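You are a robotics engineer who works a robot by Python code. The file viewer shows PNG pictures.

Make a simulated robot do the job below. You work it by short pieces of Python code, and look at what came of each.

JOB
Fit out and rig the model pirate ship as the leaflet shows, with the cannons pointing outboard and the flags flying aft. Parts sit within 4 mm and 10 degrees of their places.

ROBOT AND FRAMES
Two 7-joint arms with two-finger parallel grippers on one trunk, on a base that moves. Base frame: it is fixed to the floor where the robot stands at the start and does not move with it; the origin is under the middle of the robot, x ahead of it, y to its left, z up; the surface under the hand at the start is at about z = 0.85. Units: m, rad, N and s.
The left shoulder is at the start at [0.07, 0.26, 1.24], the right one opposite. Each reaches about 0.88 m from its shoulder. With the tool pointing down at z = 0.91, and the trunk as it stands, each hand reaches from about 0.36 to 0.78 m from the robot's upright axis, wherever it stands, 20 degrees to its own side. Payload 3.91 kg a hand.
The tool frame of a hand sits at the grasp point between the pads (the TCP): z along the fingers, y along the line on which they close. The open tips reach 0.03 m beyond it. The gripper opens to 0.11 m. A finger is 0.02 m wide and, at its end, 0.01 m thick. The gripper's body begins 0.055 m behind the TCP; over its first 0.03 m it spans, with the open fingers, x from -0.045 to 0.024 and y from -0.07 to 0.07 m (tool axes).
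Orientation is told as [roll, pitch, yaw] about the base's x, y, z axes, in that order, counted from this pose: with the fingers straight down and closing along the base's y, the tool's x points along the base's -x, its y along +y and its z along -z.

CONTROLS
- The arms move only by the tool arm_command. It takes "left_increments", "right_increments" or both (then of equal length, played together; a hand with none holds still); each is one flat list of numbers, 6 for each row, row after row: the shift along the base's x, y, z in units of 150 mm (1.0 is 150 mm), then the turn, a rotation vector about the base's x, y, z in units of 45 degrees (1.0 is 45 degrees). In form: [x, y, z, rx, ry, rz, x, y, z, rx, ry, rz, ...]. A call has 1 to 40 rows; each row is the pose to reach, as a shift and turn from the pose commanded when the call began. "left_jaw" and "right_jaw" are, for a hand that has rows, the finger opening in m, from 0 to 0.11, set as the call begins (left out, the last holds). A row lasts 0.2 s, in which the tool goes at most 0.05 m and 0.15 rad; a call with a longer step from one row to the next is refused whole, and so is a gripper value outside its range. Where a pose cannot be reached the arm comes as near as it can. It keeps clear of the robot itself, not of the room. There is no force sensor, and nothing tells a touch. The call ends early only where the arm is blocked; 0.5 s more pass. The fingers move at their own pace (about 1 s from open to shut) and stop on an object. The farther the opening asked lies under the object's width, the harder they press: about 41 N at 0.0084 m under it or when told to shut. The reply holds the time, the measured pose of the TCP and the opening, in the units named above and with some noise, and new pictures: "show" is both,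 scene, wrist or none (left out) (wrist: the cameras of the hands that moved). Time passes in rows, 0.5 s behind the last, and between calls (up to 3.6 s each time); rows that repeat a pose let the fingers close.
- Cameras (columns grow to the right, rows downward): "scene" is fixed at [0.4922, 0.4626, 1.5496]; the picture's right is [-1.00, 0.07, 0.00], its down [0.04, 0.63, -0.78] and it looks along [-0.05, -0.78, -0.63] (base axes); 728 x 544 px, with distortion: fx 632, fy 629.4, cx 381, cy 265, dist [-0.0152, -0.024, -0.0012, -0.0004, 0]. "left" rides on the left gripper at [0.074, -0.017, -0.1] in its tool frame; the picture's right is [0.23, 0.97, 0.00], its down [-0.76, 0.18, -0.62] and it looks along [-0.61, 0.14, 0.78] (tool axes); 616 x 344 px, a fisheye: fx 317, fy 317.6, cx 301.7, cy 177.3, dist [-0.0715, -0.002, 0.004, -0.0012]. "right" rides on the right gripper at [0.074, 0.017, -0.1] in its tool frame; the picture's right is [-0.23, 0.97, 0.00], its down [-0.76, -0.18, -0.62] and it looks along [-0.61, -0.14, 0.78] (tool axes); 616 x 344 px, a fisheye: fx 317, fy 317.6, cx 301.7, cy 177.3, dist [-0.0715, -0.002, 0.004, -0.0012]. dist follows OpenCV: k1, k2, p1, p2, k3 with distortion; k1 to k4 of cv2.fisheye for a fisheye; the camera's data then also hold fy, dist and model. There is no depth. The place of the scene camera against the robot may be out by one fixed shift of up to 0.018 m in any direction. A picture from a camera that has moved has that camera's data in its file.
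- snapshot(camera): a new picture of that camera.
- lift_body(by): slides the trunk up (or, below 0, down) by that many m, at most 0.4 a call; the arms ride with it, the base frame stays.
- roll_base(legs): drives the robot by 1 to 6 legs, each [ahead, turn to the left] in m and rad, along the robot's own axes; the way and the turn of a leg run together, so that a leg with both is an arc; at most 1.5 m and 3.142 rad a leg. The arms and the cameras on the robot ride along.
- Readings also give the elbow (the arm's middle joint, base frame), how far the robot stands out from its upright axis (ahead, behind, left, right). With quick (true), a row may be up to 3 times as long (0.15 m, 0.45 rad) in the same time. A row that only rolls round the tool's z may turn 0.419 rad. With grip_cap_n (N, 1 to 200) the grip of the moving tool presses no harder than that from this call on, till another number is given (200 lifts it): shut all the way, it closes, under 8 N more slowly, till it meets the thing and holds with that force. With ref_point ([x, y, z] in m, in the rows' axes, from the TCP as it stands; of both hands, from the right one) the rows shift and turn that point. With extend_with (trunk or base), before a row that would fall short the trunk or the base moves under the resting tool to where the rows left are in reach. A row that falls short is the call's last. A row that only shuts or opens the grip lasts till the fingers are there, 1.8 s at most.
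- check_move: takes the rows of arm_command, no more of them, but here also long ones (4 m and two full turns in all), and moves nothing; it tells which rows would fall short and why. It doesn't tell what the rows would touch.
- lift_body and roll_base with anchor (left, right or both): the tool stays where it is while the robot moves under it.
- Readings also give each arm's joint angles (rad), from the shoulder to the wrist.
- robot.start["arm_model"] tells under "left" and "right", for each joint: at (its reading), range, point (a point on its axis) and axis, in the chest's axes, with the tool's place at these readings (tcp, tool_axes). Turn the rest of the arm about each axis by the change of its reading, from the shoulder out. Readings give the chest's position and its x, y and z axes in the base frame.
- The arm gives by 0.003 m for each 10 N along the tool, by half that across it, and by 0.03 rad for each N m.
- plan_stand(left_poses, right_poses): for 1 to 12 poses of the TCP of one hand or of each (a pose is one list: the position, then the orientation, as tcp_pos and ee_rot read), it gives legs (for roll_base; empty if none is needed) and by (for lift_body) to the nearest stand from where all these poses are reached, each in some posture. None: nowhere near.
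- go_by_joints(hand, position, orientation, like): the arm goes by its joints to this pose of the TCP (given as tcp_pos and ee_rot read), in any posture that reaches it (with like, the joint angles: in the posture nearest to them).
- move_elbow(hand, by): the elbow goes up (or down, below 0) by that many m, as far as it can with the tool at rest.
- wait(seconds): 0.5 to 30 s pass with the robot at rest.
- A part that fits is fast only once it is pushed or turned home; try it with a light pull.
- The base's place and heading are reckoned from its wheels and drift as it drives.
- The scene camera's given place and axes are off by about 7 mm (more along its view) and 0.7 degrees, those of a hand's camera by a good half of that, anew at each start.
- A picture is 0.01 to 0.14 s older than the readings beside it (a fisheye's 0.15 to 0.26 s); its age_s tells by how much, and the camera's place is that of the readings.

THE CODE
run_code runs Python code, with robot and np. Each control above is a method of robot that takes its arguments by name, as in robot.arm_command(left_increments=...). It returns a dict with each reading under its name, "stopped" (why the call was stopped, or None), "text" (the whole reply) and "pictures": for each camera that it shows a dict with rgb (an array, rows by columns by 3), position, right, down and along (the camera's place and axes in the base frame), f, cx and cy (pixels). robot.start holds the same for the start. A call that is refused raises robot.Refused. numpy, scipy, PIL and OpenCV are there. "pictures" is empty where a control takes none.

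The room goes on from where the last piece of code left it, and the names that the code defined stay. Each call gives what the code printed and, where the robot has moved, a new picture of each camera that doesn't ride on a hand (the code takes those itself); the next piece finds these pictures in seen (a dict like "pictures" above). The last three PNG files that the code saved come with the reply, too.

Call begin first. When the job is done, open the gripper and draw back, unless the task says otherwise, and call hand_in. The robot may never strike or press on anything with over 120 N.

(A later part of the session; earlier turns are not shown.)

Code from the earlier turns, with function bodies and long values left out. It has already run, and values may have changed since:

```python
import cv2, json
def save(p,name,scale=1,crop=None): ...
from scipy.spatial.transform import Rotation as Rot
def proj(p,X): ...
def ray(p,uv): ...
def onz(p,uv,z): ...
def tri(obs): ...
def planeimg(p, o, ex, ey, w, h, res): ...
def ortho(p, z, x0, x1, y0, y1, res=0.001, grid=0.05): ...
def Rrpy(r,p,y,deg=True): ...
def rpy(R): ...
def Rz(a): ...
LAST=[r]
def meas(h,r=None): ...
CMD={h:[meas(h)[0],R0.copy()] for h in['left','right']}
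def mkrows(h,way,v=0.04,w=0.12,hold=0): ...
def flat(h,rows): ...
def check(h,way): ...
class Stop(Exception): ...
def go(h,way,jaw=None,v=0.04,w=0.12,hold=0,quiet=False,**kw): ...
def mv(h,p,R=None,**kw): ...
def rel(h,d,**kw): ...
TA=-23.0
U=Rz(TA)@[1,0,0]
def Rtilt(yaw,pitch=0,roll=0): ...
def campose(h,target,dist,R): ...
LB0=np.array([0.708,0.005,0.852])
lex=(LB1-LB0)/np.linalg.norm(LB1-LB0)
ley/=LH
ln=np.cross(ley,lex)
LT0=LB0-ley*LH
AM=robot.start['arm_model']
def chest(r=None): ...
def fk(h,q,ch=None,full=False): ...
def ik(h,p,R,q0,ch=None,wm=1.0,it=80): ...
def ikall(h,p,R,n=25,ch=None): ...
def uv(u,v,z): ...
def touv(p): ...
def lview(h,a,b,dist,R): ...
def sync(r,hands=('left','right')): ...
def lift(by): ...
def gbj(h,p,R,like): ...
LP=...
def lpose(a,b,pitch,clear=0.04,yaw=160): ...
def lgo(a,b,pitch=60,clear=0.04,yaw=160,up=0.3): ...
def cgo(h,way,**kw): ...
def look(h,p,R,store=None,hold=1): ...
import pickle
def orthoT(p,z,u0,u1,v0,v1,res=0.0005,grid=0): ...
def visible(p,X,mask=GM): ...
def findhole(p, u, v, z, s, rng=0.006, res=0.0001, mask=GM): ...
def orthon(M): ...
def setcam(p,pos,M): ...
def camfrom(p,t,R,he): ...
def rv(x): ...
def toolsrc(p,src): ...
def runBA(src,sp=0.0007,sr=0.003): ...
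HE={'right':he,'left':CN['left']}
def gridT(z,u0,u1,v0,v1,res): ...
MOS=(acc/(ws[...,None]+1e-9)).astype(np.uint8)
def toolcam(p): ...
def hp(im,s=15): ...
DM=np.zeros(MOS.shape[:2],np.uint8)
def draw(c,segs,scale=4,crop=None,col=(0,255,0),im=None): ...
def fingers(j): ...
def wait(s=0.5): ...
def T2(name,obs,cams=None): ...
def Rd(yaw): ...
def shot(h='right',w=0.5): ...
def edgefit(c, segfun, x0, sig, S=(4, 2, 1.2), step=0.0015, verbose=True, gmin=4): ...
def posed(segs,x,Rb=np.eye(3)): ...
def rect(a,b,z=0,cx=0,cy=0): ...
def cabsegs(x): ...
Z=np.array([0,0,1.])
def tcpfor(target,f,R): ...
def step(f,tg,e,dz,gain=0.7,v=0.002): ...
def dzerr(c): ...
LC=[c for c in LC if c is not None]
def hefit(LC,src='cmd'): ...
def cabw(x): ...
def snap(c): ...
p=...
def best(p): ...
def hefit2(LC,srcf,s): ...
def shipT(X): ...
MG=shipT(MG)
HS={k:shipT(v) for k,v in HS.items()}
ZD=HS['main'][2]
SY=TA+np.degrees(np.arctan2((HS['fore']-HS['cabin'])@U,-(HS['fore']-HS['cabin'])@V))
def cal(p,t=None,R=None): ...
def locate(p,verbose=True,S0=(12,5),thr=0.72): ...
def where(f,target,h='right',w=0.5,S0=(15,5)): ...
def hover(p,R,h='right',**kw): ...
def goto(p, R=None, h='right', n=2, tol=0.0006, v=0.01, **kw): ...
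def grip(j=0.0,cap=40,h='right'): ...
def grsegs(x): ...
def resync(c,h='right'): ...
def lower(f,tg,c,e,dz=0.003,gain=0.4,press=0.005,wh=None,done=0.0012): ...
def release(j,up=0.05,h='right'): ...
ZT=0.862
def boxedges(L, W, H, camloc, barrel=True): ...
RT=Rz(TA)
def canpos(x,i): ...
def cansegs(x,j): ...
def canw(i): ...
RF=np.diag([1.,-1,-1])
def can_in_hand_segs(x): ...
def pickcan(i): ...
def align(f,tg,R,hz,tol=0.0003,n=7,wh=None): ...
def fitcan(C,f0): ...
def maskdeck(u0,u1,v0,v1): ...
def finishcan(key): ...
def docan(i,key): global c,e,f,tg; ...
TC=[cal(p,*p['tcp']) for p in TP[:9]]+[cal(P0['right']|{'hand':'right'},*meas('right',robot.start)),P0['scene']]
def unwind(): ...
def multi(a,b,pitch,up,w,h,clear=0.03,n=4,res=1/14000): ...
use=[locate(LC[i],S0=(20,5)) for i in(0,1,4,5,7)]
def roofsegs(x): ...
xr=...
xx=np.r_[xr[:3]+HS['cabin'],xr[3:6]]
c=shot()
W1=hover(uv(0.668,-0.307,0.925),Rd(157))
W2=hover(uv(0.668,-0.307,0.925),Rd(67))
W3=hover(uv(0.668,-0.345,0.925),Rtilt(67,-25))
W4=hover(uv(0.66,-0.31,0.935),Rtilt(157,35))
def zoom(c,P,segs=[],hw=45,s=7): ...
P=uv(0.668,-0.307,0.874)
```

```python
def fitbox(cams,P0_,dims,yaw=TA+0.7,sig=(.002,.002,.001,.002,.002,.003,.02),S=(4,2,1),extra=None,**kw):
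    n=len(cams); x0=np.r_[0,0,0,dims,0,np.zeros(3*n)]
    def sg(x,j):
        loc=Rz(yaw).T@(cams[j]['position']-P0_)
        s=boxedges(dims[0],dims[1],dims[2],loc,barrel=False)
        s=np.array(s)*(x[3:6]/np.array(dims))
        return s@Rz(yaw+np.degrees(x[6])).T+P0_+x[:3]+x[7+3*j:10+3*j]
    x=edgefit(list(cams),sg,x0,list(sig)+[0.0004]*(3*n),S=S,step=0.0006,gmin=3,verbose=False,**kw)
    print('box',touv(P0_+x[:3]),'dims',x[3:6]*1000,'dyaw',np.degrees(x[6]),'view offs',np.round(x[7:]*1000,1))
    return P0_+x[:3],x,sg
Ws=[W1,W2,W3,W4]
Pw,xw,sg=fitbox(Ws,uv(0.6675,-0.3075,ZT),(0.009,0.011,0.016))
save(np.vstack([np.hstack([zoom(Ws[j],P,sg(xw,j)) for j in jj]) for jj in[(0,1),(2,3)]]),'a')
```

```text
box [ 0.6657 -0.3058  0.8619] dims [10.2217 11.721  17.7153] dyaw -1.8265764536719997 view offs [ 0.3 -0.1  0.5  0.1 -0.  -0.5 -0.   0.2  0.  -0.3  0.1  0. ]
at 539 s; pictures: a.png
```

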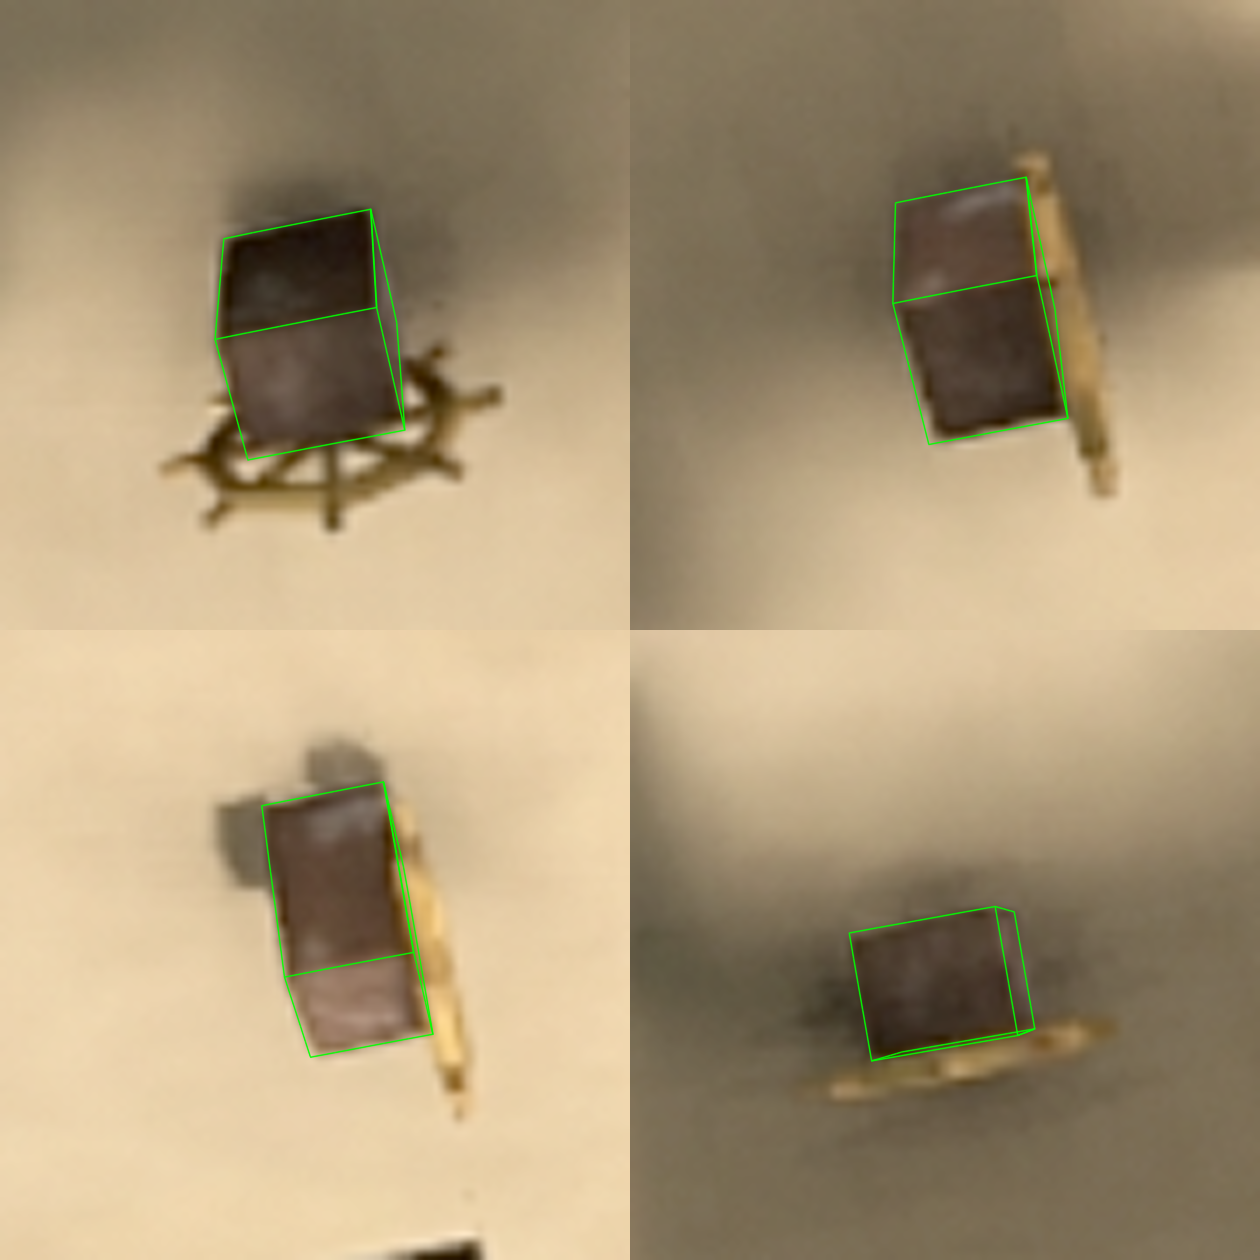

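```python
R=Rd(67.3); Pw[2]=ZT
cgo('right',[(uv(0.665,-0.306,0.95),R)],quiet=True,jaw=0.034)
A=goto(Pw-U*0.0011+Z*0.062,R,n=1); resync(A)
A=goto(Pw-U*0.0011+Z*0.0335,R,v=0.008)
B=grip(cap=28)
rel('right',Z*0.014,v=0.004,quiet=True); rel('right',Z*0.04,v=0.02,hold=2,quiet=True)
C=shot(); resync(C)
t,Rr=B['tool']; f0=Rr.T@(Pw-t); print('expected in hand',f0*1000)
def whsegs(x):
    a,b,H=0.006,0.005,0.018
    s=[((a,-b,0),(a,b,0)),((a,-b,0),(a,-b,H)),((a,b,0),(a,b,H)),((a,-b,H),(a,b,H)),((-a,-b,H),(-a,b,H)),((-a,b,H),(a,b,H))]
    return posed(s,x,RF)
xi=edgefit(toolcam(C),whsegs,np.r_[f0,0,0,0],[.001,.001,.0002,.003,.002,.005],S=(2.5,1.5,1),step=0.0005,gmin=3)
save(np.hstack([zoom(toolcam(k),[0,0,0.025],whsegs(xi),50,7) for k in(B,C)]),'a')
print(findhole(C,0.6657,-0.3058,ZT,0.007,mask=None))
```

```text
goto err [0.7 0.1 0. ] jaw 0.0336
goto err [-0.1  0.  -0.2] jaw 0.0336
grip 0.0115
expected in hand [-0.2027 -1.1732 33.6943]
edgefit n 133 med px 0.23 x [ 0.03 -1.26 34.05  0.28  0.24 -9.98]
(0.66465, -0.30695, 0.9479873776435852)
at 553 s; pictures: scene, a.png
```

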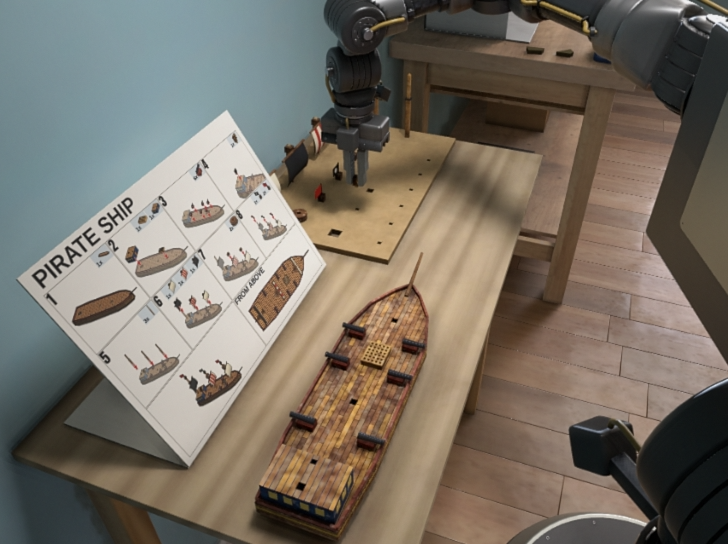

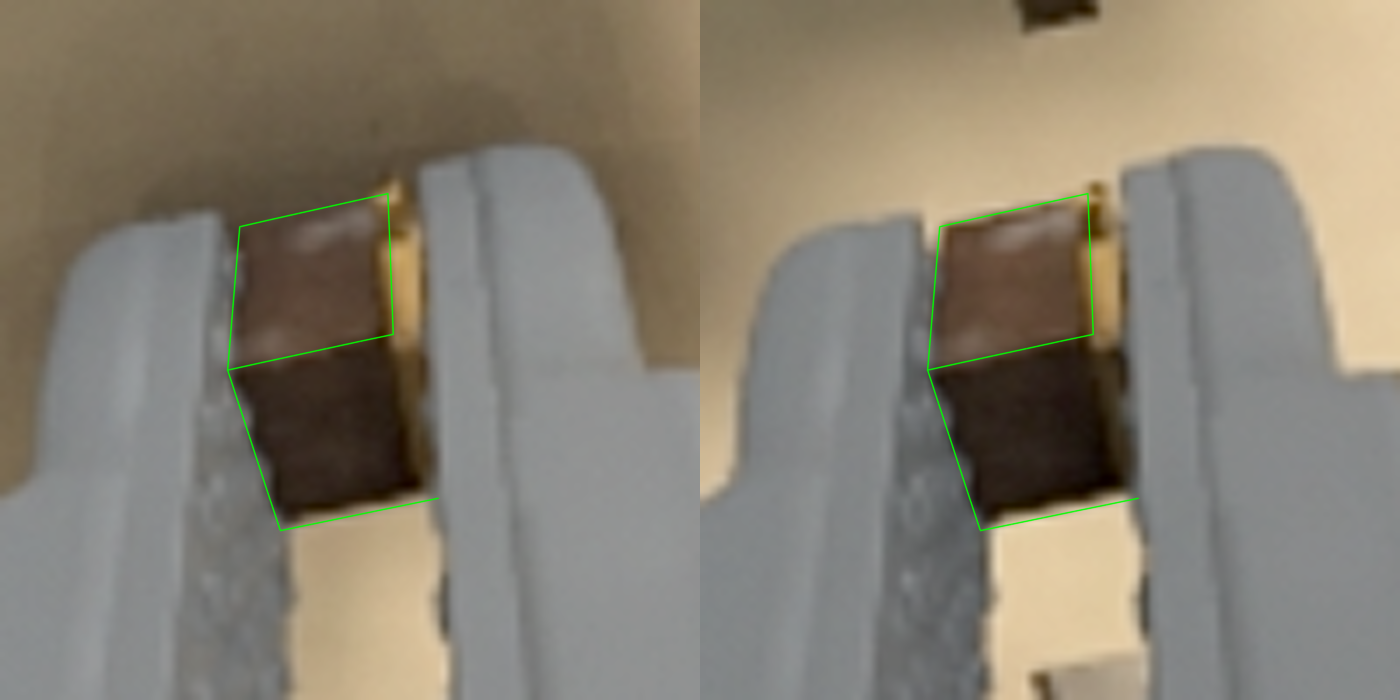

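```python
res_=[]
for yaw,d in [(67,0.015),(112,0.015),(157,0.015),(157,0.03)]:
    R=Rd(yaw); k=hover(uv(0.6657,-0.3058,0.95)-R[:,0]*d,R)
    sg=lambda x: np.array(rect(x[2],x[2]))@RT.T+uv(0.6657+x[0],-0.3058+x[1],ZT)
    x=edgefit(k,sg,[0,0,0.007],[.002,.002,.001],S=(3,1.5),step=0.0005); res_.append(x)
print(np.mean(res_,0))
```

```text
edgefit n 56 med px 0.09 x [-0.87 -0.81  7.03]
edgefit n 52 med px 0.05 x [-0.56 -1.11  6.89]
edgefit n 52 med px 0.10 x [ 0.09 -1.14  6.96]
edgefit n 52 med px 0.09 x [-0.47 -0.52  6.87]
[-0.0005 -0.0009  0.0069]
at 561 s; pictures: scene
```

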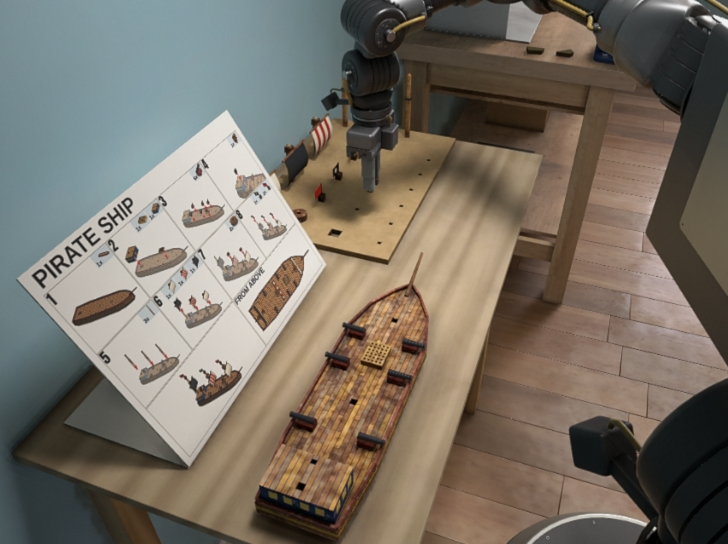

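```python
f=np.array([0.0,-0.0011,0.0338]); tg=HS['wheel']; R=Rd(SY+180)
print('disc direction (uvz)',touv(R@[0,1,0]))
cgo('right',[(uv(0.62,-0.28,1.0),R),(uv(0.55,-0.18,1.0),R),(uv(0.49,0.0,1.01),R),(tcpfor(tg+Z*0.05,f,R),R)],quiet=True)
cgo('right',[(tcpfor(tg+Z*0.02,f,R),R)],v=0.02,hold=2,quiet=True)
c,e=align(f,tg,R,0.0105)
print('mizzen hole seen at',findhole(c,*touv(HS['miz']),0.009,mask=None),touv(HS['miz']))
ok,c,e=lower(f,tg,c,e,dz=0.003,press=0.004)
save(c,'a',2)
```

```text
disc direction (uvz) [ 0.001 -1.     0.   ]
loc n 199 px 0.03 vs read [ 0.8 -0.3 -0.4] vs cmd [-0.2  2.4  0.4] rot [ 0.17  0.15 -0.33]  | feat-target [-0.32  2.5  20.45]
loc n 196 px 0.03 vs read [ 0.6  0.  -0.9] vs cmd [-0.  -0.5 -1.1] rot [-0.02 -0.02  0.01]  | feat-target [-0.06 -0.24 10.36]
mizzen hole seen at (np.float64(0.49097398240460927), np.float64(0.2881194149735746), 0.9687938690185547) [0.4909 0.2881 0.918 ]
loc n 195 px 0.04 vs read [ 1.  -0.3 -0.4] vs cmd [-0.7 -0.4 -0.2] rot [-0.  0.  0.]  | feat-target [-0.69 -0.59  7.14]
loc n 200 px 0.03 vs read [ 0.3 -0.8 -0.4] vs cmd [-0.2 -1.2 -0.1] rot [0.04 0.02 0.01]  | feat-target [ 0.02 -1.06  4.29]
loc n 200 px 0.03 vs read [ 0.2  0.  -1.1] vs cmd [-0.2 -0.8  0.1] rot [-0.    0.02 -0.  ]  | feat-target [ 0.04 -0.3   1.5 ]
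loc n 200 px 0.03 vs read [ 0.5 -0.  -0.5] vs cmd [-0.2 -0.9  0.9] rot [ 0.06 -0.04 -0.01]  | feat-target [ 0.05 -0.22 -0.7 ]
loc n 201 px 0.03 vs read [ 1.3  0.6 -0.3] vs cmd [-0.2 -1.2  3.9] rot [ 0.25 -0.1   0.  ]  | feat-target [ 0.07 -0.33 -0.74]
loc n 201 px 0.03 vs read [ 1.3  0.6 -0.3] vs cmd [-0.2 -1.2  4. ] rot [ 0.25 -0.1  -0.  ]  | feat-target [ 0.06 -0.33 -0.75]
loc n 203 px 0.04 vs read [-0.  -0.1 -0.9] vs cmd [-0.2 -1.3  0.8] rot [ 0.15 -0.01  0.03]  | feat-target [ 0.05 -0.44 -0.75]
SEATED -0.75
at 577 s; pictures: scene, a.png
```

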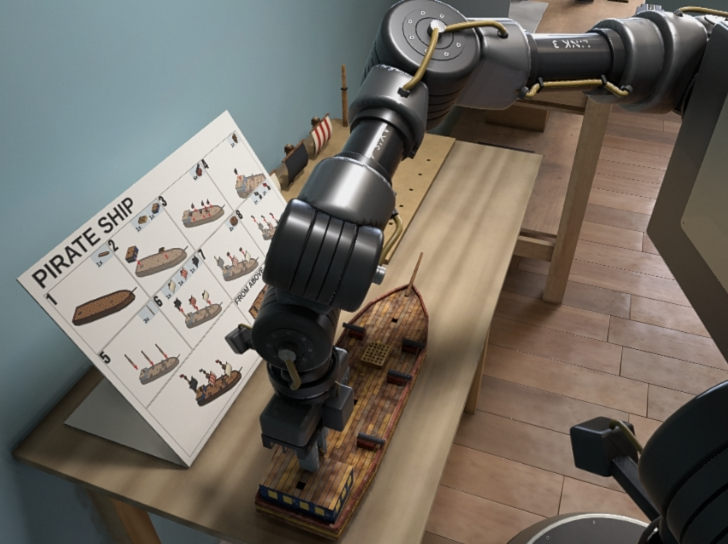

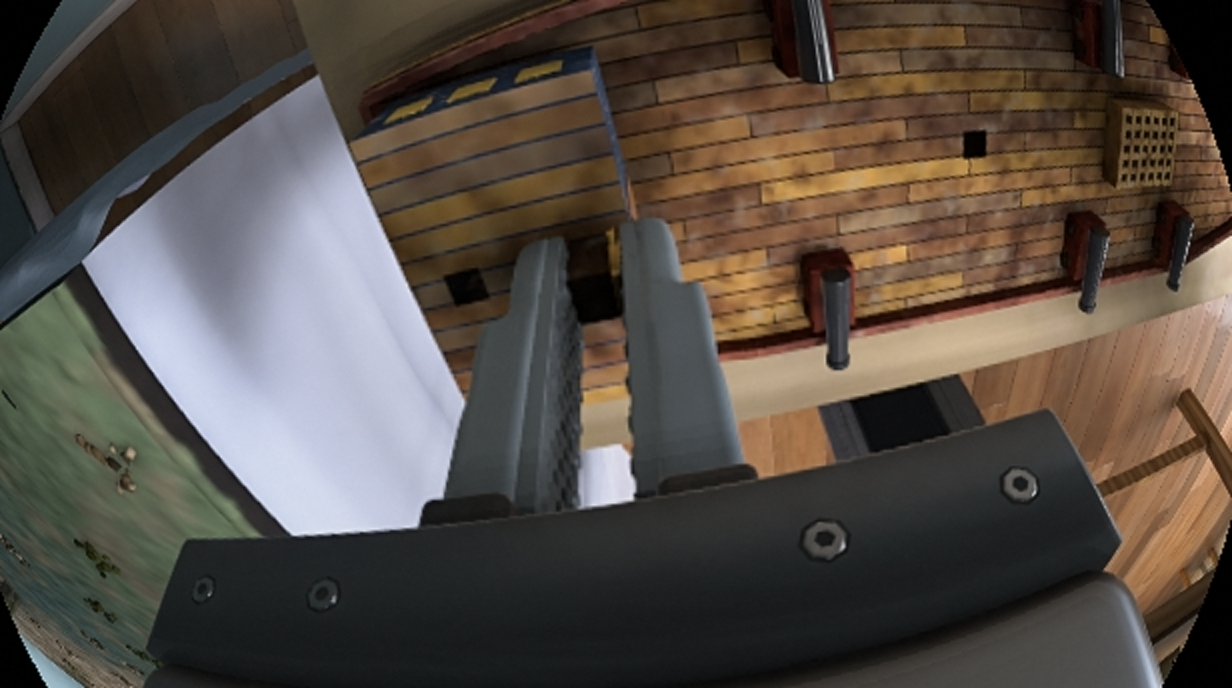

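```python
release(0.03,0.07)
c=locate(shot()); resync(c); save(c,'a',2); print()
q_now=np.array(LAST[0]['right_joint angles']); print(q_now,LAST[0]['chest position'])
keys=[('miz',uv(.491,.288,1.075),157),('mizhi',uv(.491,.288,1.15),67),('main',uv(.491,.138,1.04),157),('fore',uv(.491,-.023,1.0),157),('forehi',uv(.491,-.023,1.15),67),
('nest1',uv(.755,-.24,0.895),67),('sail1',uv(.83,-.226,0.96),-23),('sail1hi',uv(.83,-.226,1.06),-23),('sail3',uv(.83,-.482,0.96),-23),('sail3hi',uv(.83,-.482,1.06),-23),('flag3',uv(.745,-.48,0.895),67),('nest2',uv(.742,-.574,0.895),67),('mastN',uv(.669,-.616,1.02),157),('mastF',uv(.819,-.613,1.02),67),('mastFhi',uv(.819,-.613,1.08),67)]
rg=np.array(AM['right']['range'])
def evalstand(bu,bv,th,zc,verbose=False):
    ch=(uv(bu,bv,zc),Rz(TA+th)); q=q_now.copy(); out=[]
    for name,p,yaw in keys:
        rg6=AM['right']['range'][6]; AM['right']['range'][6]=[-9,9]
        q2,e,m=ik('right',p,Rd(yaw),q,ch,it=40)
        AM['right']['range'][6]=rg6
        m=np.minimum(q2-rg[:,0],rg[:,1]-q2)[:6].min()
        if e<1e-3: q=q2
        out.append(m if e<1e-3 else -e*10)
        if verbose: print('  ',name,np.round(q2,2),round(e,4),round(m,2))
    return np.round(out,2)
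for bu,bv,th,zc in [(0.05,-0.15,40,1.27),(0.05,-0.15,40,1.2),(0.08,-0.15,40,1.27),(0.08,-0.13,35,1.27),(0.08,-0.13,35,1.2),(0.06,-0.18,48,1.27),(0.06,-0.18,48,1.33),(0.1,-0.13,40,1.27),(0.1,-0.13,40,1.33)]:
    print(bu,bv,th,zc,evalstand(bu,bv,th,zc))
```

```text
loc n 214 px 0.04 vs read [ 0.   0.4 -1. ] vs cmd [ 0.6 -2.  -0. ] rot [ 0.02 -0.    0.56]
[ 1.859 -0.187 -1.981  1.206 -1.229  0.428  0.236] [0.0011, 0.0006, 1.2479]
0.05 -0.15 40 1.27 [-0.02 -0.11  0.38  0.3   0.3   0.32  0.23  0.16  0.16 -0.07  0.31  0.38  0.53  0.42  0.52]
0.05 -0.15 40 1.2 [-0.1  -0.31  0.38  0.27  0.32  0.23  0.18  0.09  0.   -0.7   0.04  0.13  0.4   0.52  0.42]
0.08 -0.15 40 1.27 [-0.02 -0.13  0.39  0.24  0.23  0.32  0.23  0.16  0.12 -0.31  0.33  0.46  0.48  0.5   0.53]
0.08 -0.13 35 1.27 [-0.44 -0.48  0.39  0.26  0.25  0.33  0.25  0.19  0.17 -0.02  0.3   0.34  0.48  0.41  0.48]
0.08 -0.13 35 1.2 [-0.48 -0.54  0.4   0.23  0.33  0.25  0.2   0.13  0.03 -0.5   0.05  0.07  0.42  0.49  0.38]
0.06 -0.18 48 1.27 [ 0.14  0.1   0.4   0.23  0.22  0.31  0.19  0.09  0.07 -1.62  0.45  0.68  0.38  0.57  0.55]
0.06 -0.18 48 1.33 [ 0.14  0.13  0.4   0.3   0.19  0.43  0.27  0.15  0.31 -0.4   0.67  0.89  0.49  0.56  0.66]
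0.1 -0.13 40 1.27 [ 0.08  0.05  0.42  0.13  0.12  0.31  0.22  0.13  0.08 -1.03  0.37  0.55  0.43  0.51  0.53]
0.1 -0.13 40 1.33 [ 0.08  0.08  0.41  0.21  0.09  0.42  0.28  0.18  0.3  -0.31  0.59  0.75  0.53  0.03 -0.82]
at 581 s; pictures: scene, a.png
```

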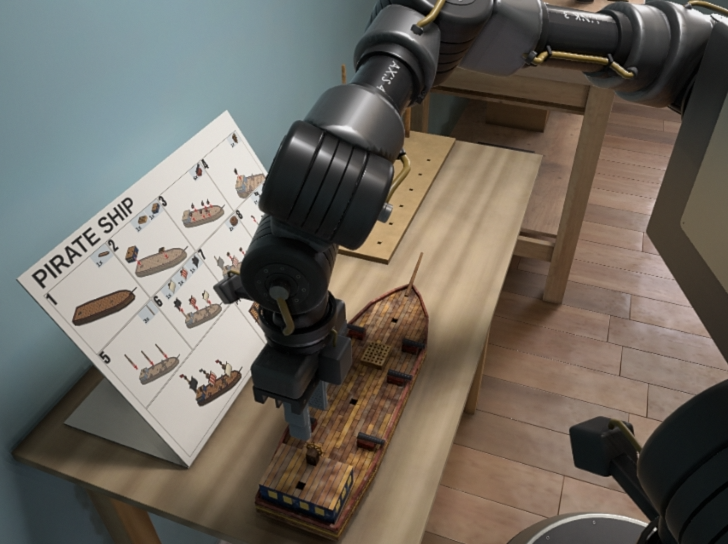

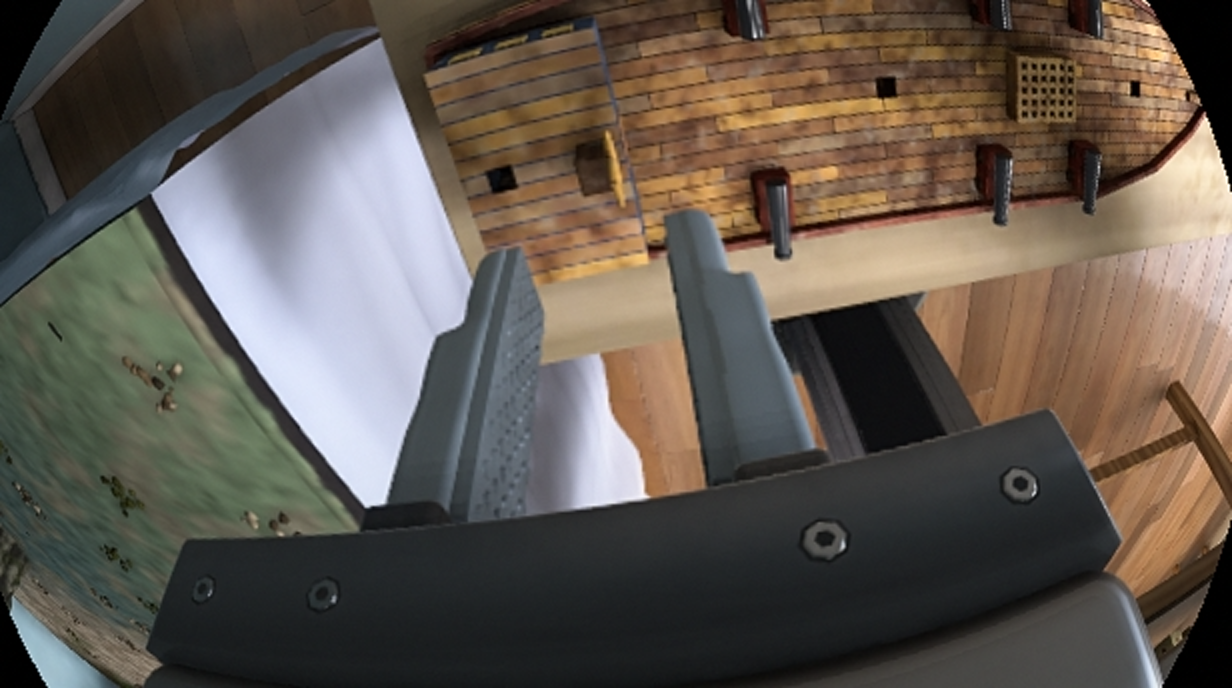

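```python
for bu,bv,th,zc in [(0.06,-0.18,48,1.38),(0.06,-0.18,48,1.42),(0.06,-0.17,46,1.36),(0.07,-0.16,45,1.38),(0.06,-0.19,52,1.38),(0.06,-0.2,55,1.40)]:
    print(bu,bv,th,zc,evalstand(bu,bv,th,zc))
evalstand(0.06,-0.18,48,1.38,True)
# room on the floor: map from earlier views
save(orthoT(TC[-1],0.0,-0.7,0.6,-2.0,0.4,0.002,0.2),'a')
```

```text
0.06 -0.18 48 1.38 [0.13 0.14 0.4  0.36 0.2  0.54 0.33 0.21 0.49 0.1  0.81 1.   0.61 0.32 0.55]
0.06 -0.18 48 1.42 [0.1  0.14 0.4  0.37 0.23 0.61 0.37 0.25 0.6  0.25 0.9  1.05 0.7  0.45 0.28]
0.06 -0.17 46 1.36 [ 0.11  0.11  0.4   0.36  0.2   0.49  0.3   0.2   0.4   0.02  0.72  0.91  0.58  0.16 -0.22]
0.07 -0.16 45 1.38 [0.11 0.13 0.4  0.36 0.17 0.53 0.33 0.22 0.47 0.1  0.78 0.96 0.62 0.24 0.02]
0.06 -0.19 52 1.38 [0.23 0.24 0.39 0.35 0.16 0.57 0.33 0.17 0.57 0.22 0.94 0.97 0.61 0.84 0.7 ]
0.06 -0.2 55 1.4 [0.29 0.3  0.39 0.35 0.15 0.64 0.38 0.18 0.72 0.42 1.   1.01 0.68 0.84 0.71]
   miz [ 1.68 -0.27 -2.29  0.72 -1.1   0.61  0.38] 0.0 0.13
   mizhi [ 1.84 -0.26 -2.3   0.82 -1.12  0.72  1.99] 0.0 0.14
   main [ 1.7   0.18 -2.09  1.62 -1.07  0.11  0.7 ] 0.0 0.4
   fore [ 1.6   0.52 -2.1   2.12 -1.11 -0.24  0.81] 0.0 0.36
   forehi [ 2.03  0.53 -2.09  2.31 -1.11  0.11  2.54] 0.0 0.2
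   nest1 [ 1.18  1.14 -1.84  1.42 -0.93 -0.07  1.11] 0.0 0.54
   sail1 [ 1.32  1.08 -1.77  1.14 -1.14  0.06  2.49] 0.0 0.33
   sail1hi [ 1.71  1.14 -2.04  1.31 -1.26  0.14  2.59] 0.0 0.21
   sail3 [ 1.13  1.45 -1.77  1.03 -0.98  0.27  2.08] 0.0 0.49
   sail3hi [ 1.28  1.56 -1.51  1.11 -1.36  0.1   1.97] 0.0 0.1
   flag3 [ 0.7   1.52 -1.63  1.38 -0.65  0.12  0.75] 0.0 0.81
   nest2 [ 0.39  1.56 -1.55  1.21 -0.44  0.32  0.69] 0.0 1.0
   mastN [ 0.16  1.96 -1.57  1.65 -0.17  0.3  -0.78] 0.0 0.61
   mastF [ 0.37  1.55 -0.95  0.72 -1.14  0.42  0.09] 0.0 0.32
   mastFhi [-0.    1.77 -0.84  0.97 -0.92  0.61  0.37] 0.0 0.55
at 581 s; pictures: a.png
```

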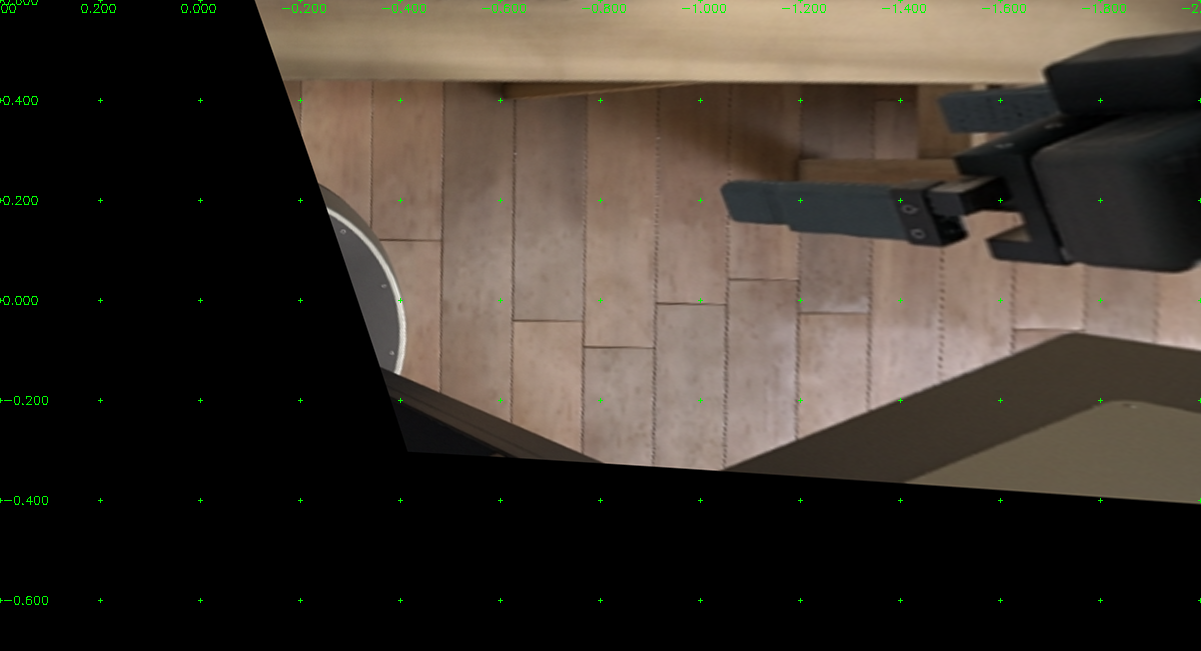

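```python
cgo('right',[(uv(0.49,0.22,1.07),None),([0.42,-0.18,1.08],Rd(157))],quiet=True)
r=lift(1.41-LAST[0]['chest position'][2])
d=uv(0.05,-0.2,0); hd=np.arctan2(-d[1],-d[0]); L=np.linalg.norm(d); print(np.degrees(hd),L)
r=robot.roll_base(legs=[[0,float(hd)],[-float(L),0],[0,float(np.radians(32)-hd)]]); sync(r); print(r['text'])
```

```text
None [0.0002, 0.0004, 1.4084]
81.03624346792648 0.20615528128088303
time_s: 593.3
left_tcp_pos: [0.0968, 0.2842, 1.3156]
left_ee_rot: [0.001, 0.0, 2.103]
left_gripper_width: 0.11
left_joint angles: [2.546, 0.949, -2.149, 2.407, -1.353, 0.541, -1.785]
left_elbow: [-0.1217, 0.3887, 1.6009]
right_tcp_pos: [0.4225, -0.1403, 1.2454]
right_ee_rot: [-0.001, 0.0, -3.012]
right_gripper_width: 0.0305
right_joint angles: [2.1, 0.471, -1.918, 2.222, -1.211, 0.312, 0.559]
right_elbow: [0.4992, -0.3588, 1.5771]
trunk travel left (down, up): [-0.919, 0.021]
robot x, y, heading: [-0.0317, -0.1968, 0.534]
stands out: [0.509, 0.284, 0.63, 0.477]
chest position: [-0.0337, -0.2, 1.4102]
chest axes: [[0.8613, 0.5081, 0.0001], [-0.5081, 0.8613, -0.0006], [-0.0004, 0.0005, 1.0]]
at 593 s; pictures: scene
```

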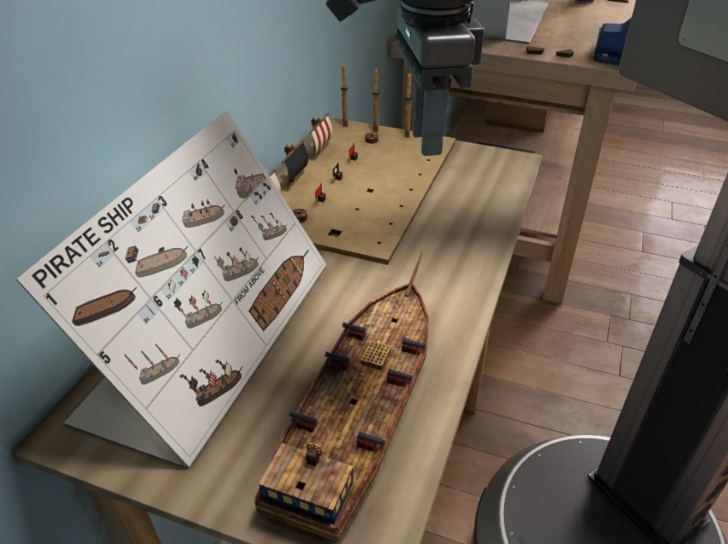

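```python
RG=[]
for u,v,z,yaw in [(0.48,0.05,1.0,157),(0.48,0.2,1.0,157),(0.49,0.16,1.0,67),(0.49,0.1,0.98,247),(0.48,-0.03,0.98,157),(0.48,0.1,1.0,157)]:
    p=hover(uv(u,v,z),Rd(yaw)); c=locate(p,S0=(45,10,5)); print(LAST[0]['right_joint angles'])
    if c: RG.append((best(p),c['tool']))
save(orthoT(p,ZD,0.40,0.56,-0.12,0.33,0.0004,0.05),'a')
for (t,R),(t2,R2) in RG: print(np.round(touv(t2-t)*1000,1),np.degrees(Rot.from_matrix(R2@R.T).as_rotvec()))
```

```text
loc n 300 px 0.04 vs read [-0.8 -1.  -0.6] vs cmd [-2.   0.2 -2.1] rot [-0.21  0.04  0.44][1.553, 0.433, -2.124, 1.869, -1.037, -0.171, 0.757]
loc n 238 px 0.04 vs read [-1.2 -0.7  0. ] vs cmd [-1.5 -0.6 -1.6] rot [-0.09  0.16  0.42][1.541, 0.108, -2.114, 1.248, -1.042, 0.138, 0.546]
loc n 151 px 0.04 vs read [-1.2 -0.7 -0.4] vs cmd [-1.7 -0.5 -0.6] rot [-0.02 -0.1   0.33][1.396, 0.278, -1.778, 1.375, -1.29, -0.117, 2.035]
NO: right hand would fall short: row 2, 3, 4 (row 2: joint 5, 7 at its end (1 is at the shoulder); short by 0.011 m and 0.524 rad; another posture of the arm reaches the last pose; with extend_with the robot looks for a place from which the rows are in reach)
Traceback (most recent call last):
  File "code65", line 4, in <module>
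    p=hover(uv(u,v,z),Rd(yaw)); c=locate(p,S0=(45,10,5)); print(LAST[0]['right_joint angles'])
  File "code42", line 44, in hover
    cgo(h,[(p,R)],hold=2,quiet=True,**kw); return shot(h)
    ~~~^^^^^^^^^^^^^^^^^^^^^^^^^^^^^^^^^^
  File "code18", line 4, in cgo
    if not c.startswith('every'): print('NO:',c); raise Stop()
                                                  ^^^^^^^^^^^^
Stop
at 602 s; pictures: scene
```

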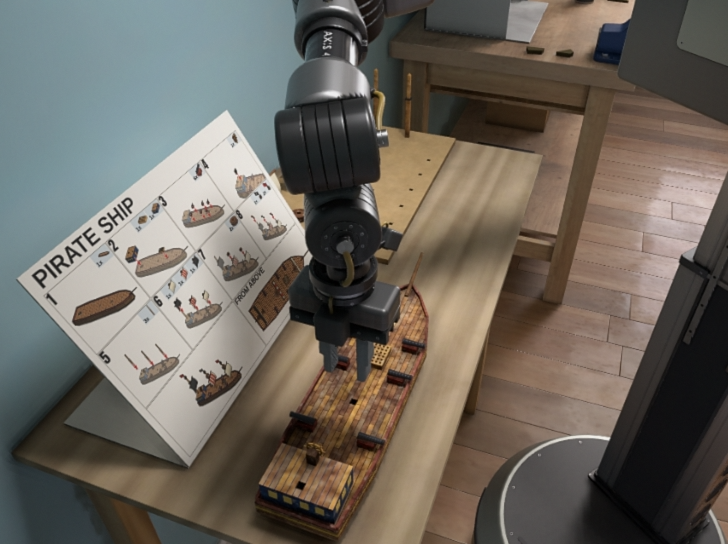

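```python
_best=best; BOFF=uv(-0.0011,-0.0008,-0.0003)
def best(p):
    t,R=_best(p); return t+BOFF,R
c=shot(); resync(c)
cgo('right',[(uv(0.5,0.05,1.03),Rd(157)),(uv(0.55,-0.15,1.06),Rd(157)),(uv(0.65,-0.45,1.07),Rd(157))],quiet=True,jaw=0.07)
print(LAST[0]['right_joint angles'],LAST[0]['chest position'])
M1=hover(uv(0.70,-0.55,1.06),Rd(157)); print(LAST[0]['right_joint angles'])
M2=hover(uv(0.70,-0.66,1.06),Rd(67)); print(LAST[0]['right_joint angles'])
M3=hover(uv(0.68,-0.56,1.05),Rd(200)); print(LAST[0]['right_joint angles'])
save(M1,'a',2);save(M2,'b',2);save(M3,'c',2)
```

```text
[1.326, 2.0, -1.737, 2.028, -1.178, -0.082, -0.632] [-0.0319, -0.1999, 1.3988]
[1.255, 2.037, -1.765, 1.646, -1.084, 0.099, -1.014]
[1.461, 2.082, -1.899, 1.251, -1.187, 0.182, 0.129]
[1.08, 2.044, -1.829, 1.698, -0.85, 0.133, -1.709]
at 620 s; pictures: scene, a.png, b.png, c.png
```

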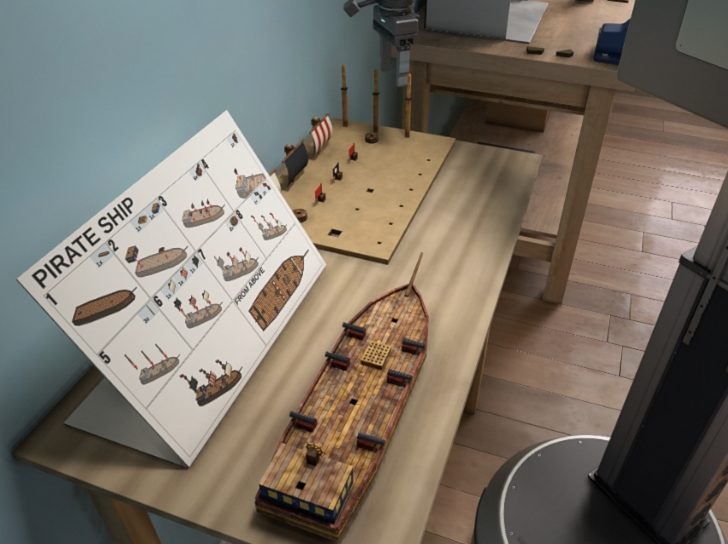

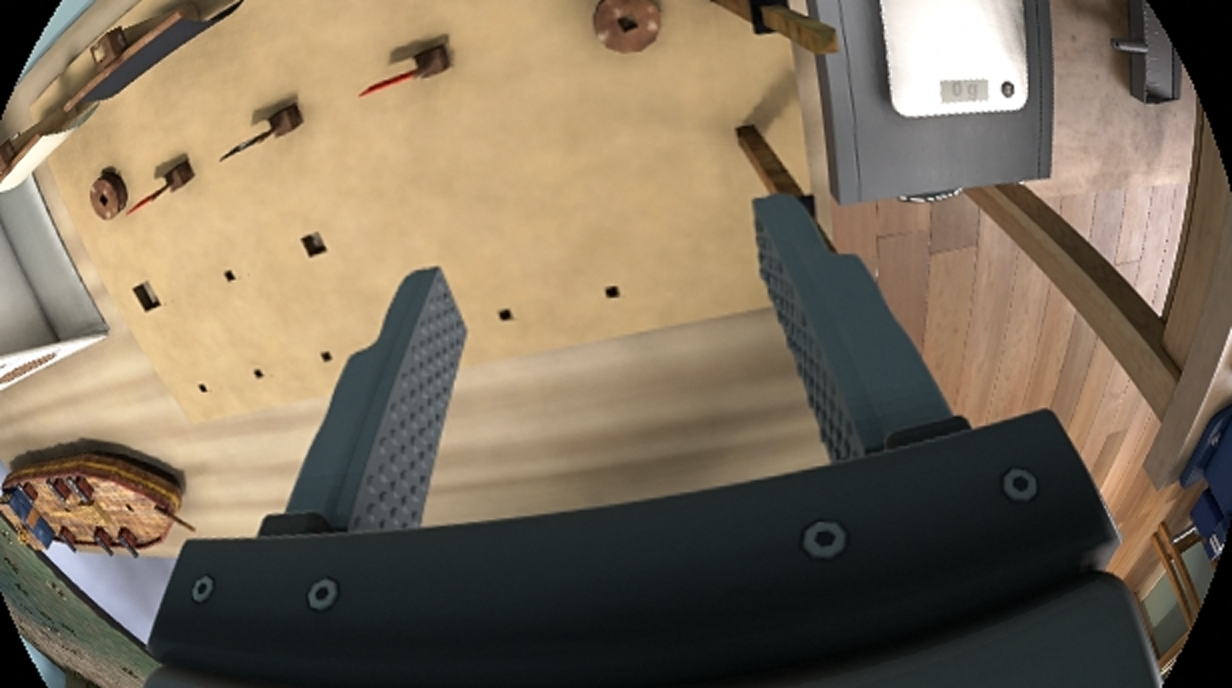

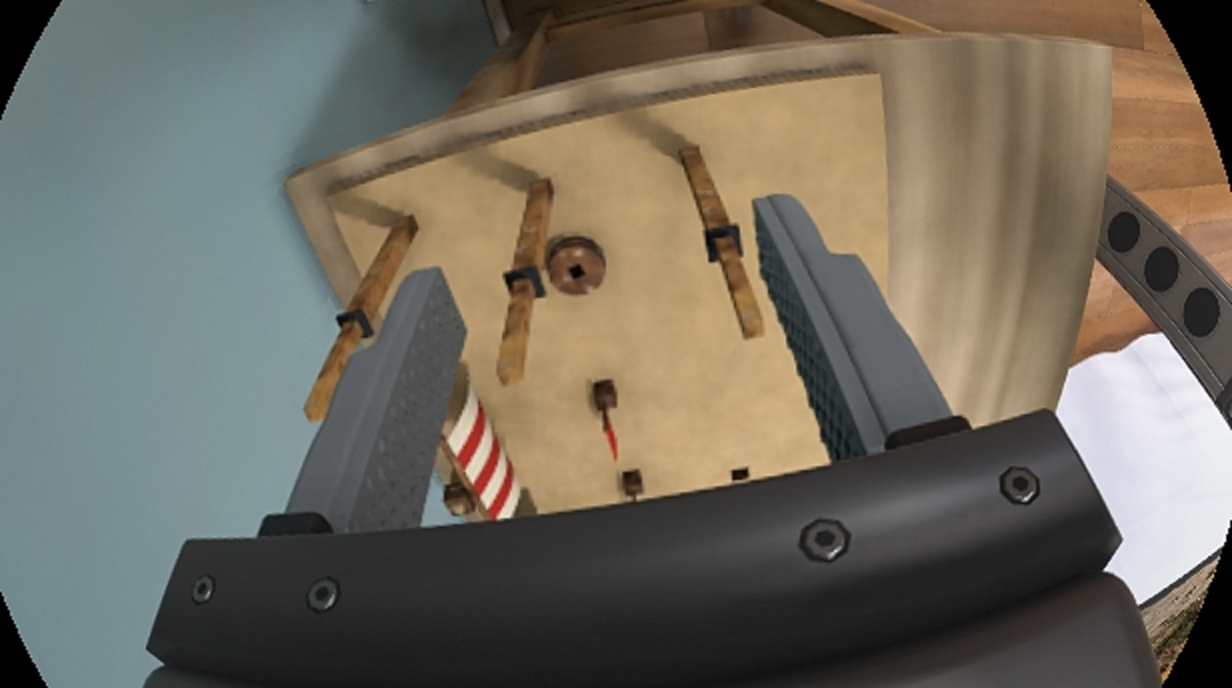

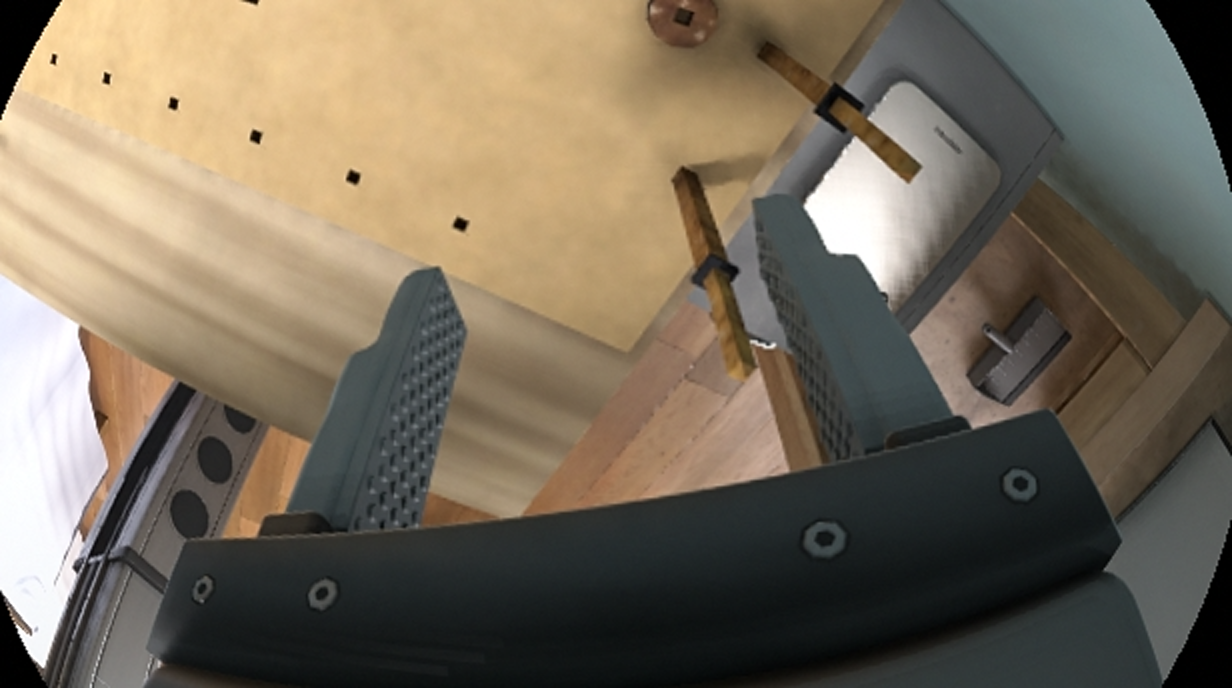

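```python
def prism(w,z0,z1,loc):
    # silhouette + inner vertical edges of a square prism, local frame
    cs=np.array([(1,1),(-1,1),(-1,-1),(1,-1)])*w/2
    d=np.array(loc[:2]); far=np.argmin(cs@d)
    vis=[]
    for i,cn in enumerate(cs):
        if (np.sign(cn[0])*loc[0]>abs(cn[0])) or (np.sign(cn[1])*loc[1]>abs(cn[1])): vis.append(i)
    ang=[np.cross(d/np.linalg.norm(d),cs[i]-d)/np.linalg.norm(cs[i]-d) for i in vis]
    return [((cs[i][0],cs[i][1],z0),(cs[i][0],cs[i][1],z1)) for i in (vis[int(np.argmin(ang))],vis[int(np.argmax(ang))])]
def faces(loc,w): return ([0] if loc[0]>w/2 else [])+([2] if loc[0]<-w/2 else [])+([1] if loc[1]>w/2 else [])+([3] if loc[1]<-w/2 else [])
def side(w,z,k):
    a=w/2; return [((a,-a,z),(a,a,z)),((-a,a,z),(a,a,z)),((-a,-a,z),(-a,a,z)),((-a,-a,z),(a,-a,z))][k]
def mastsegs(d,loc,base=True):
    w1,wc,w2,zc,zt,th=d
    s=prism(w1,0.003,zc-0.02,loc)+prism(w2,zc+0.012,zt-0.004,loc)
    F=faces(loc,w1)
    for k in range(4):
        if k in F:
            if base: s.append(side(w1,0,k))
            s.append(side(wc,zc-th,k))
        else: s.append(side(w2-0.001,zt,k))
    return s
import warnings; warnings.filterwarnings('ignore')
MP=[uv(0.669,-0.616,ZT),uv(0.745,-0.614,ZT),uv(0.819,-0.613,ZT)]
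Rm=Rz(TA+0.7)
mv_=[(M2,[0,1,2]),(M3,[0,1]),(M1,[1])]
def msg(x,j):
    c,idx=mv_[j]; out=[]
    for i in idx:
        loc=Rm.T@(c['position']-MP[i])
        out+=list(np.array(mastsegs(x[:6],loc,j<2))@(rv([x[8+4*i],x[9+4*i],0])@Rm).T+MP[i]+[x[6+4*i],x[7+4*i],0]+x[18+3*j:21+3*j])
    return out
x0=np.r_[0.008,0.013,0.006,0.094,0.147,0.003,np.zeros(12+9)]
xm=edgefit([m[0] for m in mv_],msg,x0,[.001,.002,.001,.003,.003,.0003]+[.002,.002,.02,.02]*3+[.0004]*9,S=(4,2,1),step=0.001,gmin=3)
save(np.vstack([draw(M2,msg(xm,0),5,(140,60,400,220)),draw(M3,msg(xm,1),5,(260,10,520,200))]),'a')
```

```text
edgefit n 795 med px 0.15 x [  8.14   8.05   5.65  92.49 146.14   3.02   3.43   5.59   0.62   1.97  -2.93   1.46  -9.32  26.49   0.56  -0.57   8.25 -28.52  -0.42   0.06  -0.37   1.14
  -0.34   0.07  -0.67   0.54   0.16]
at 620 s; pictures: a.png
```

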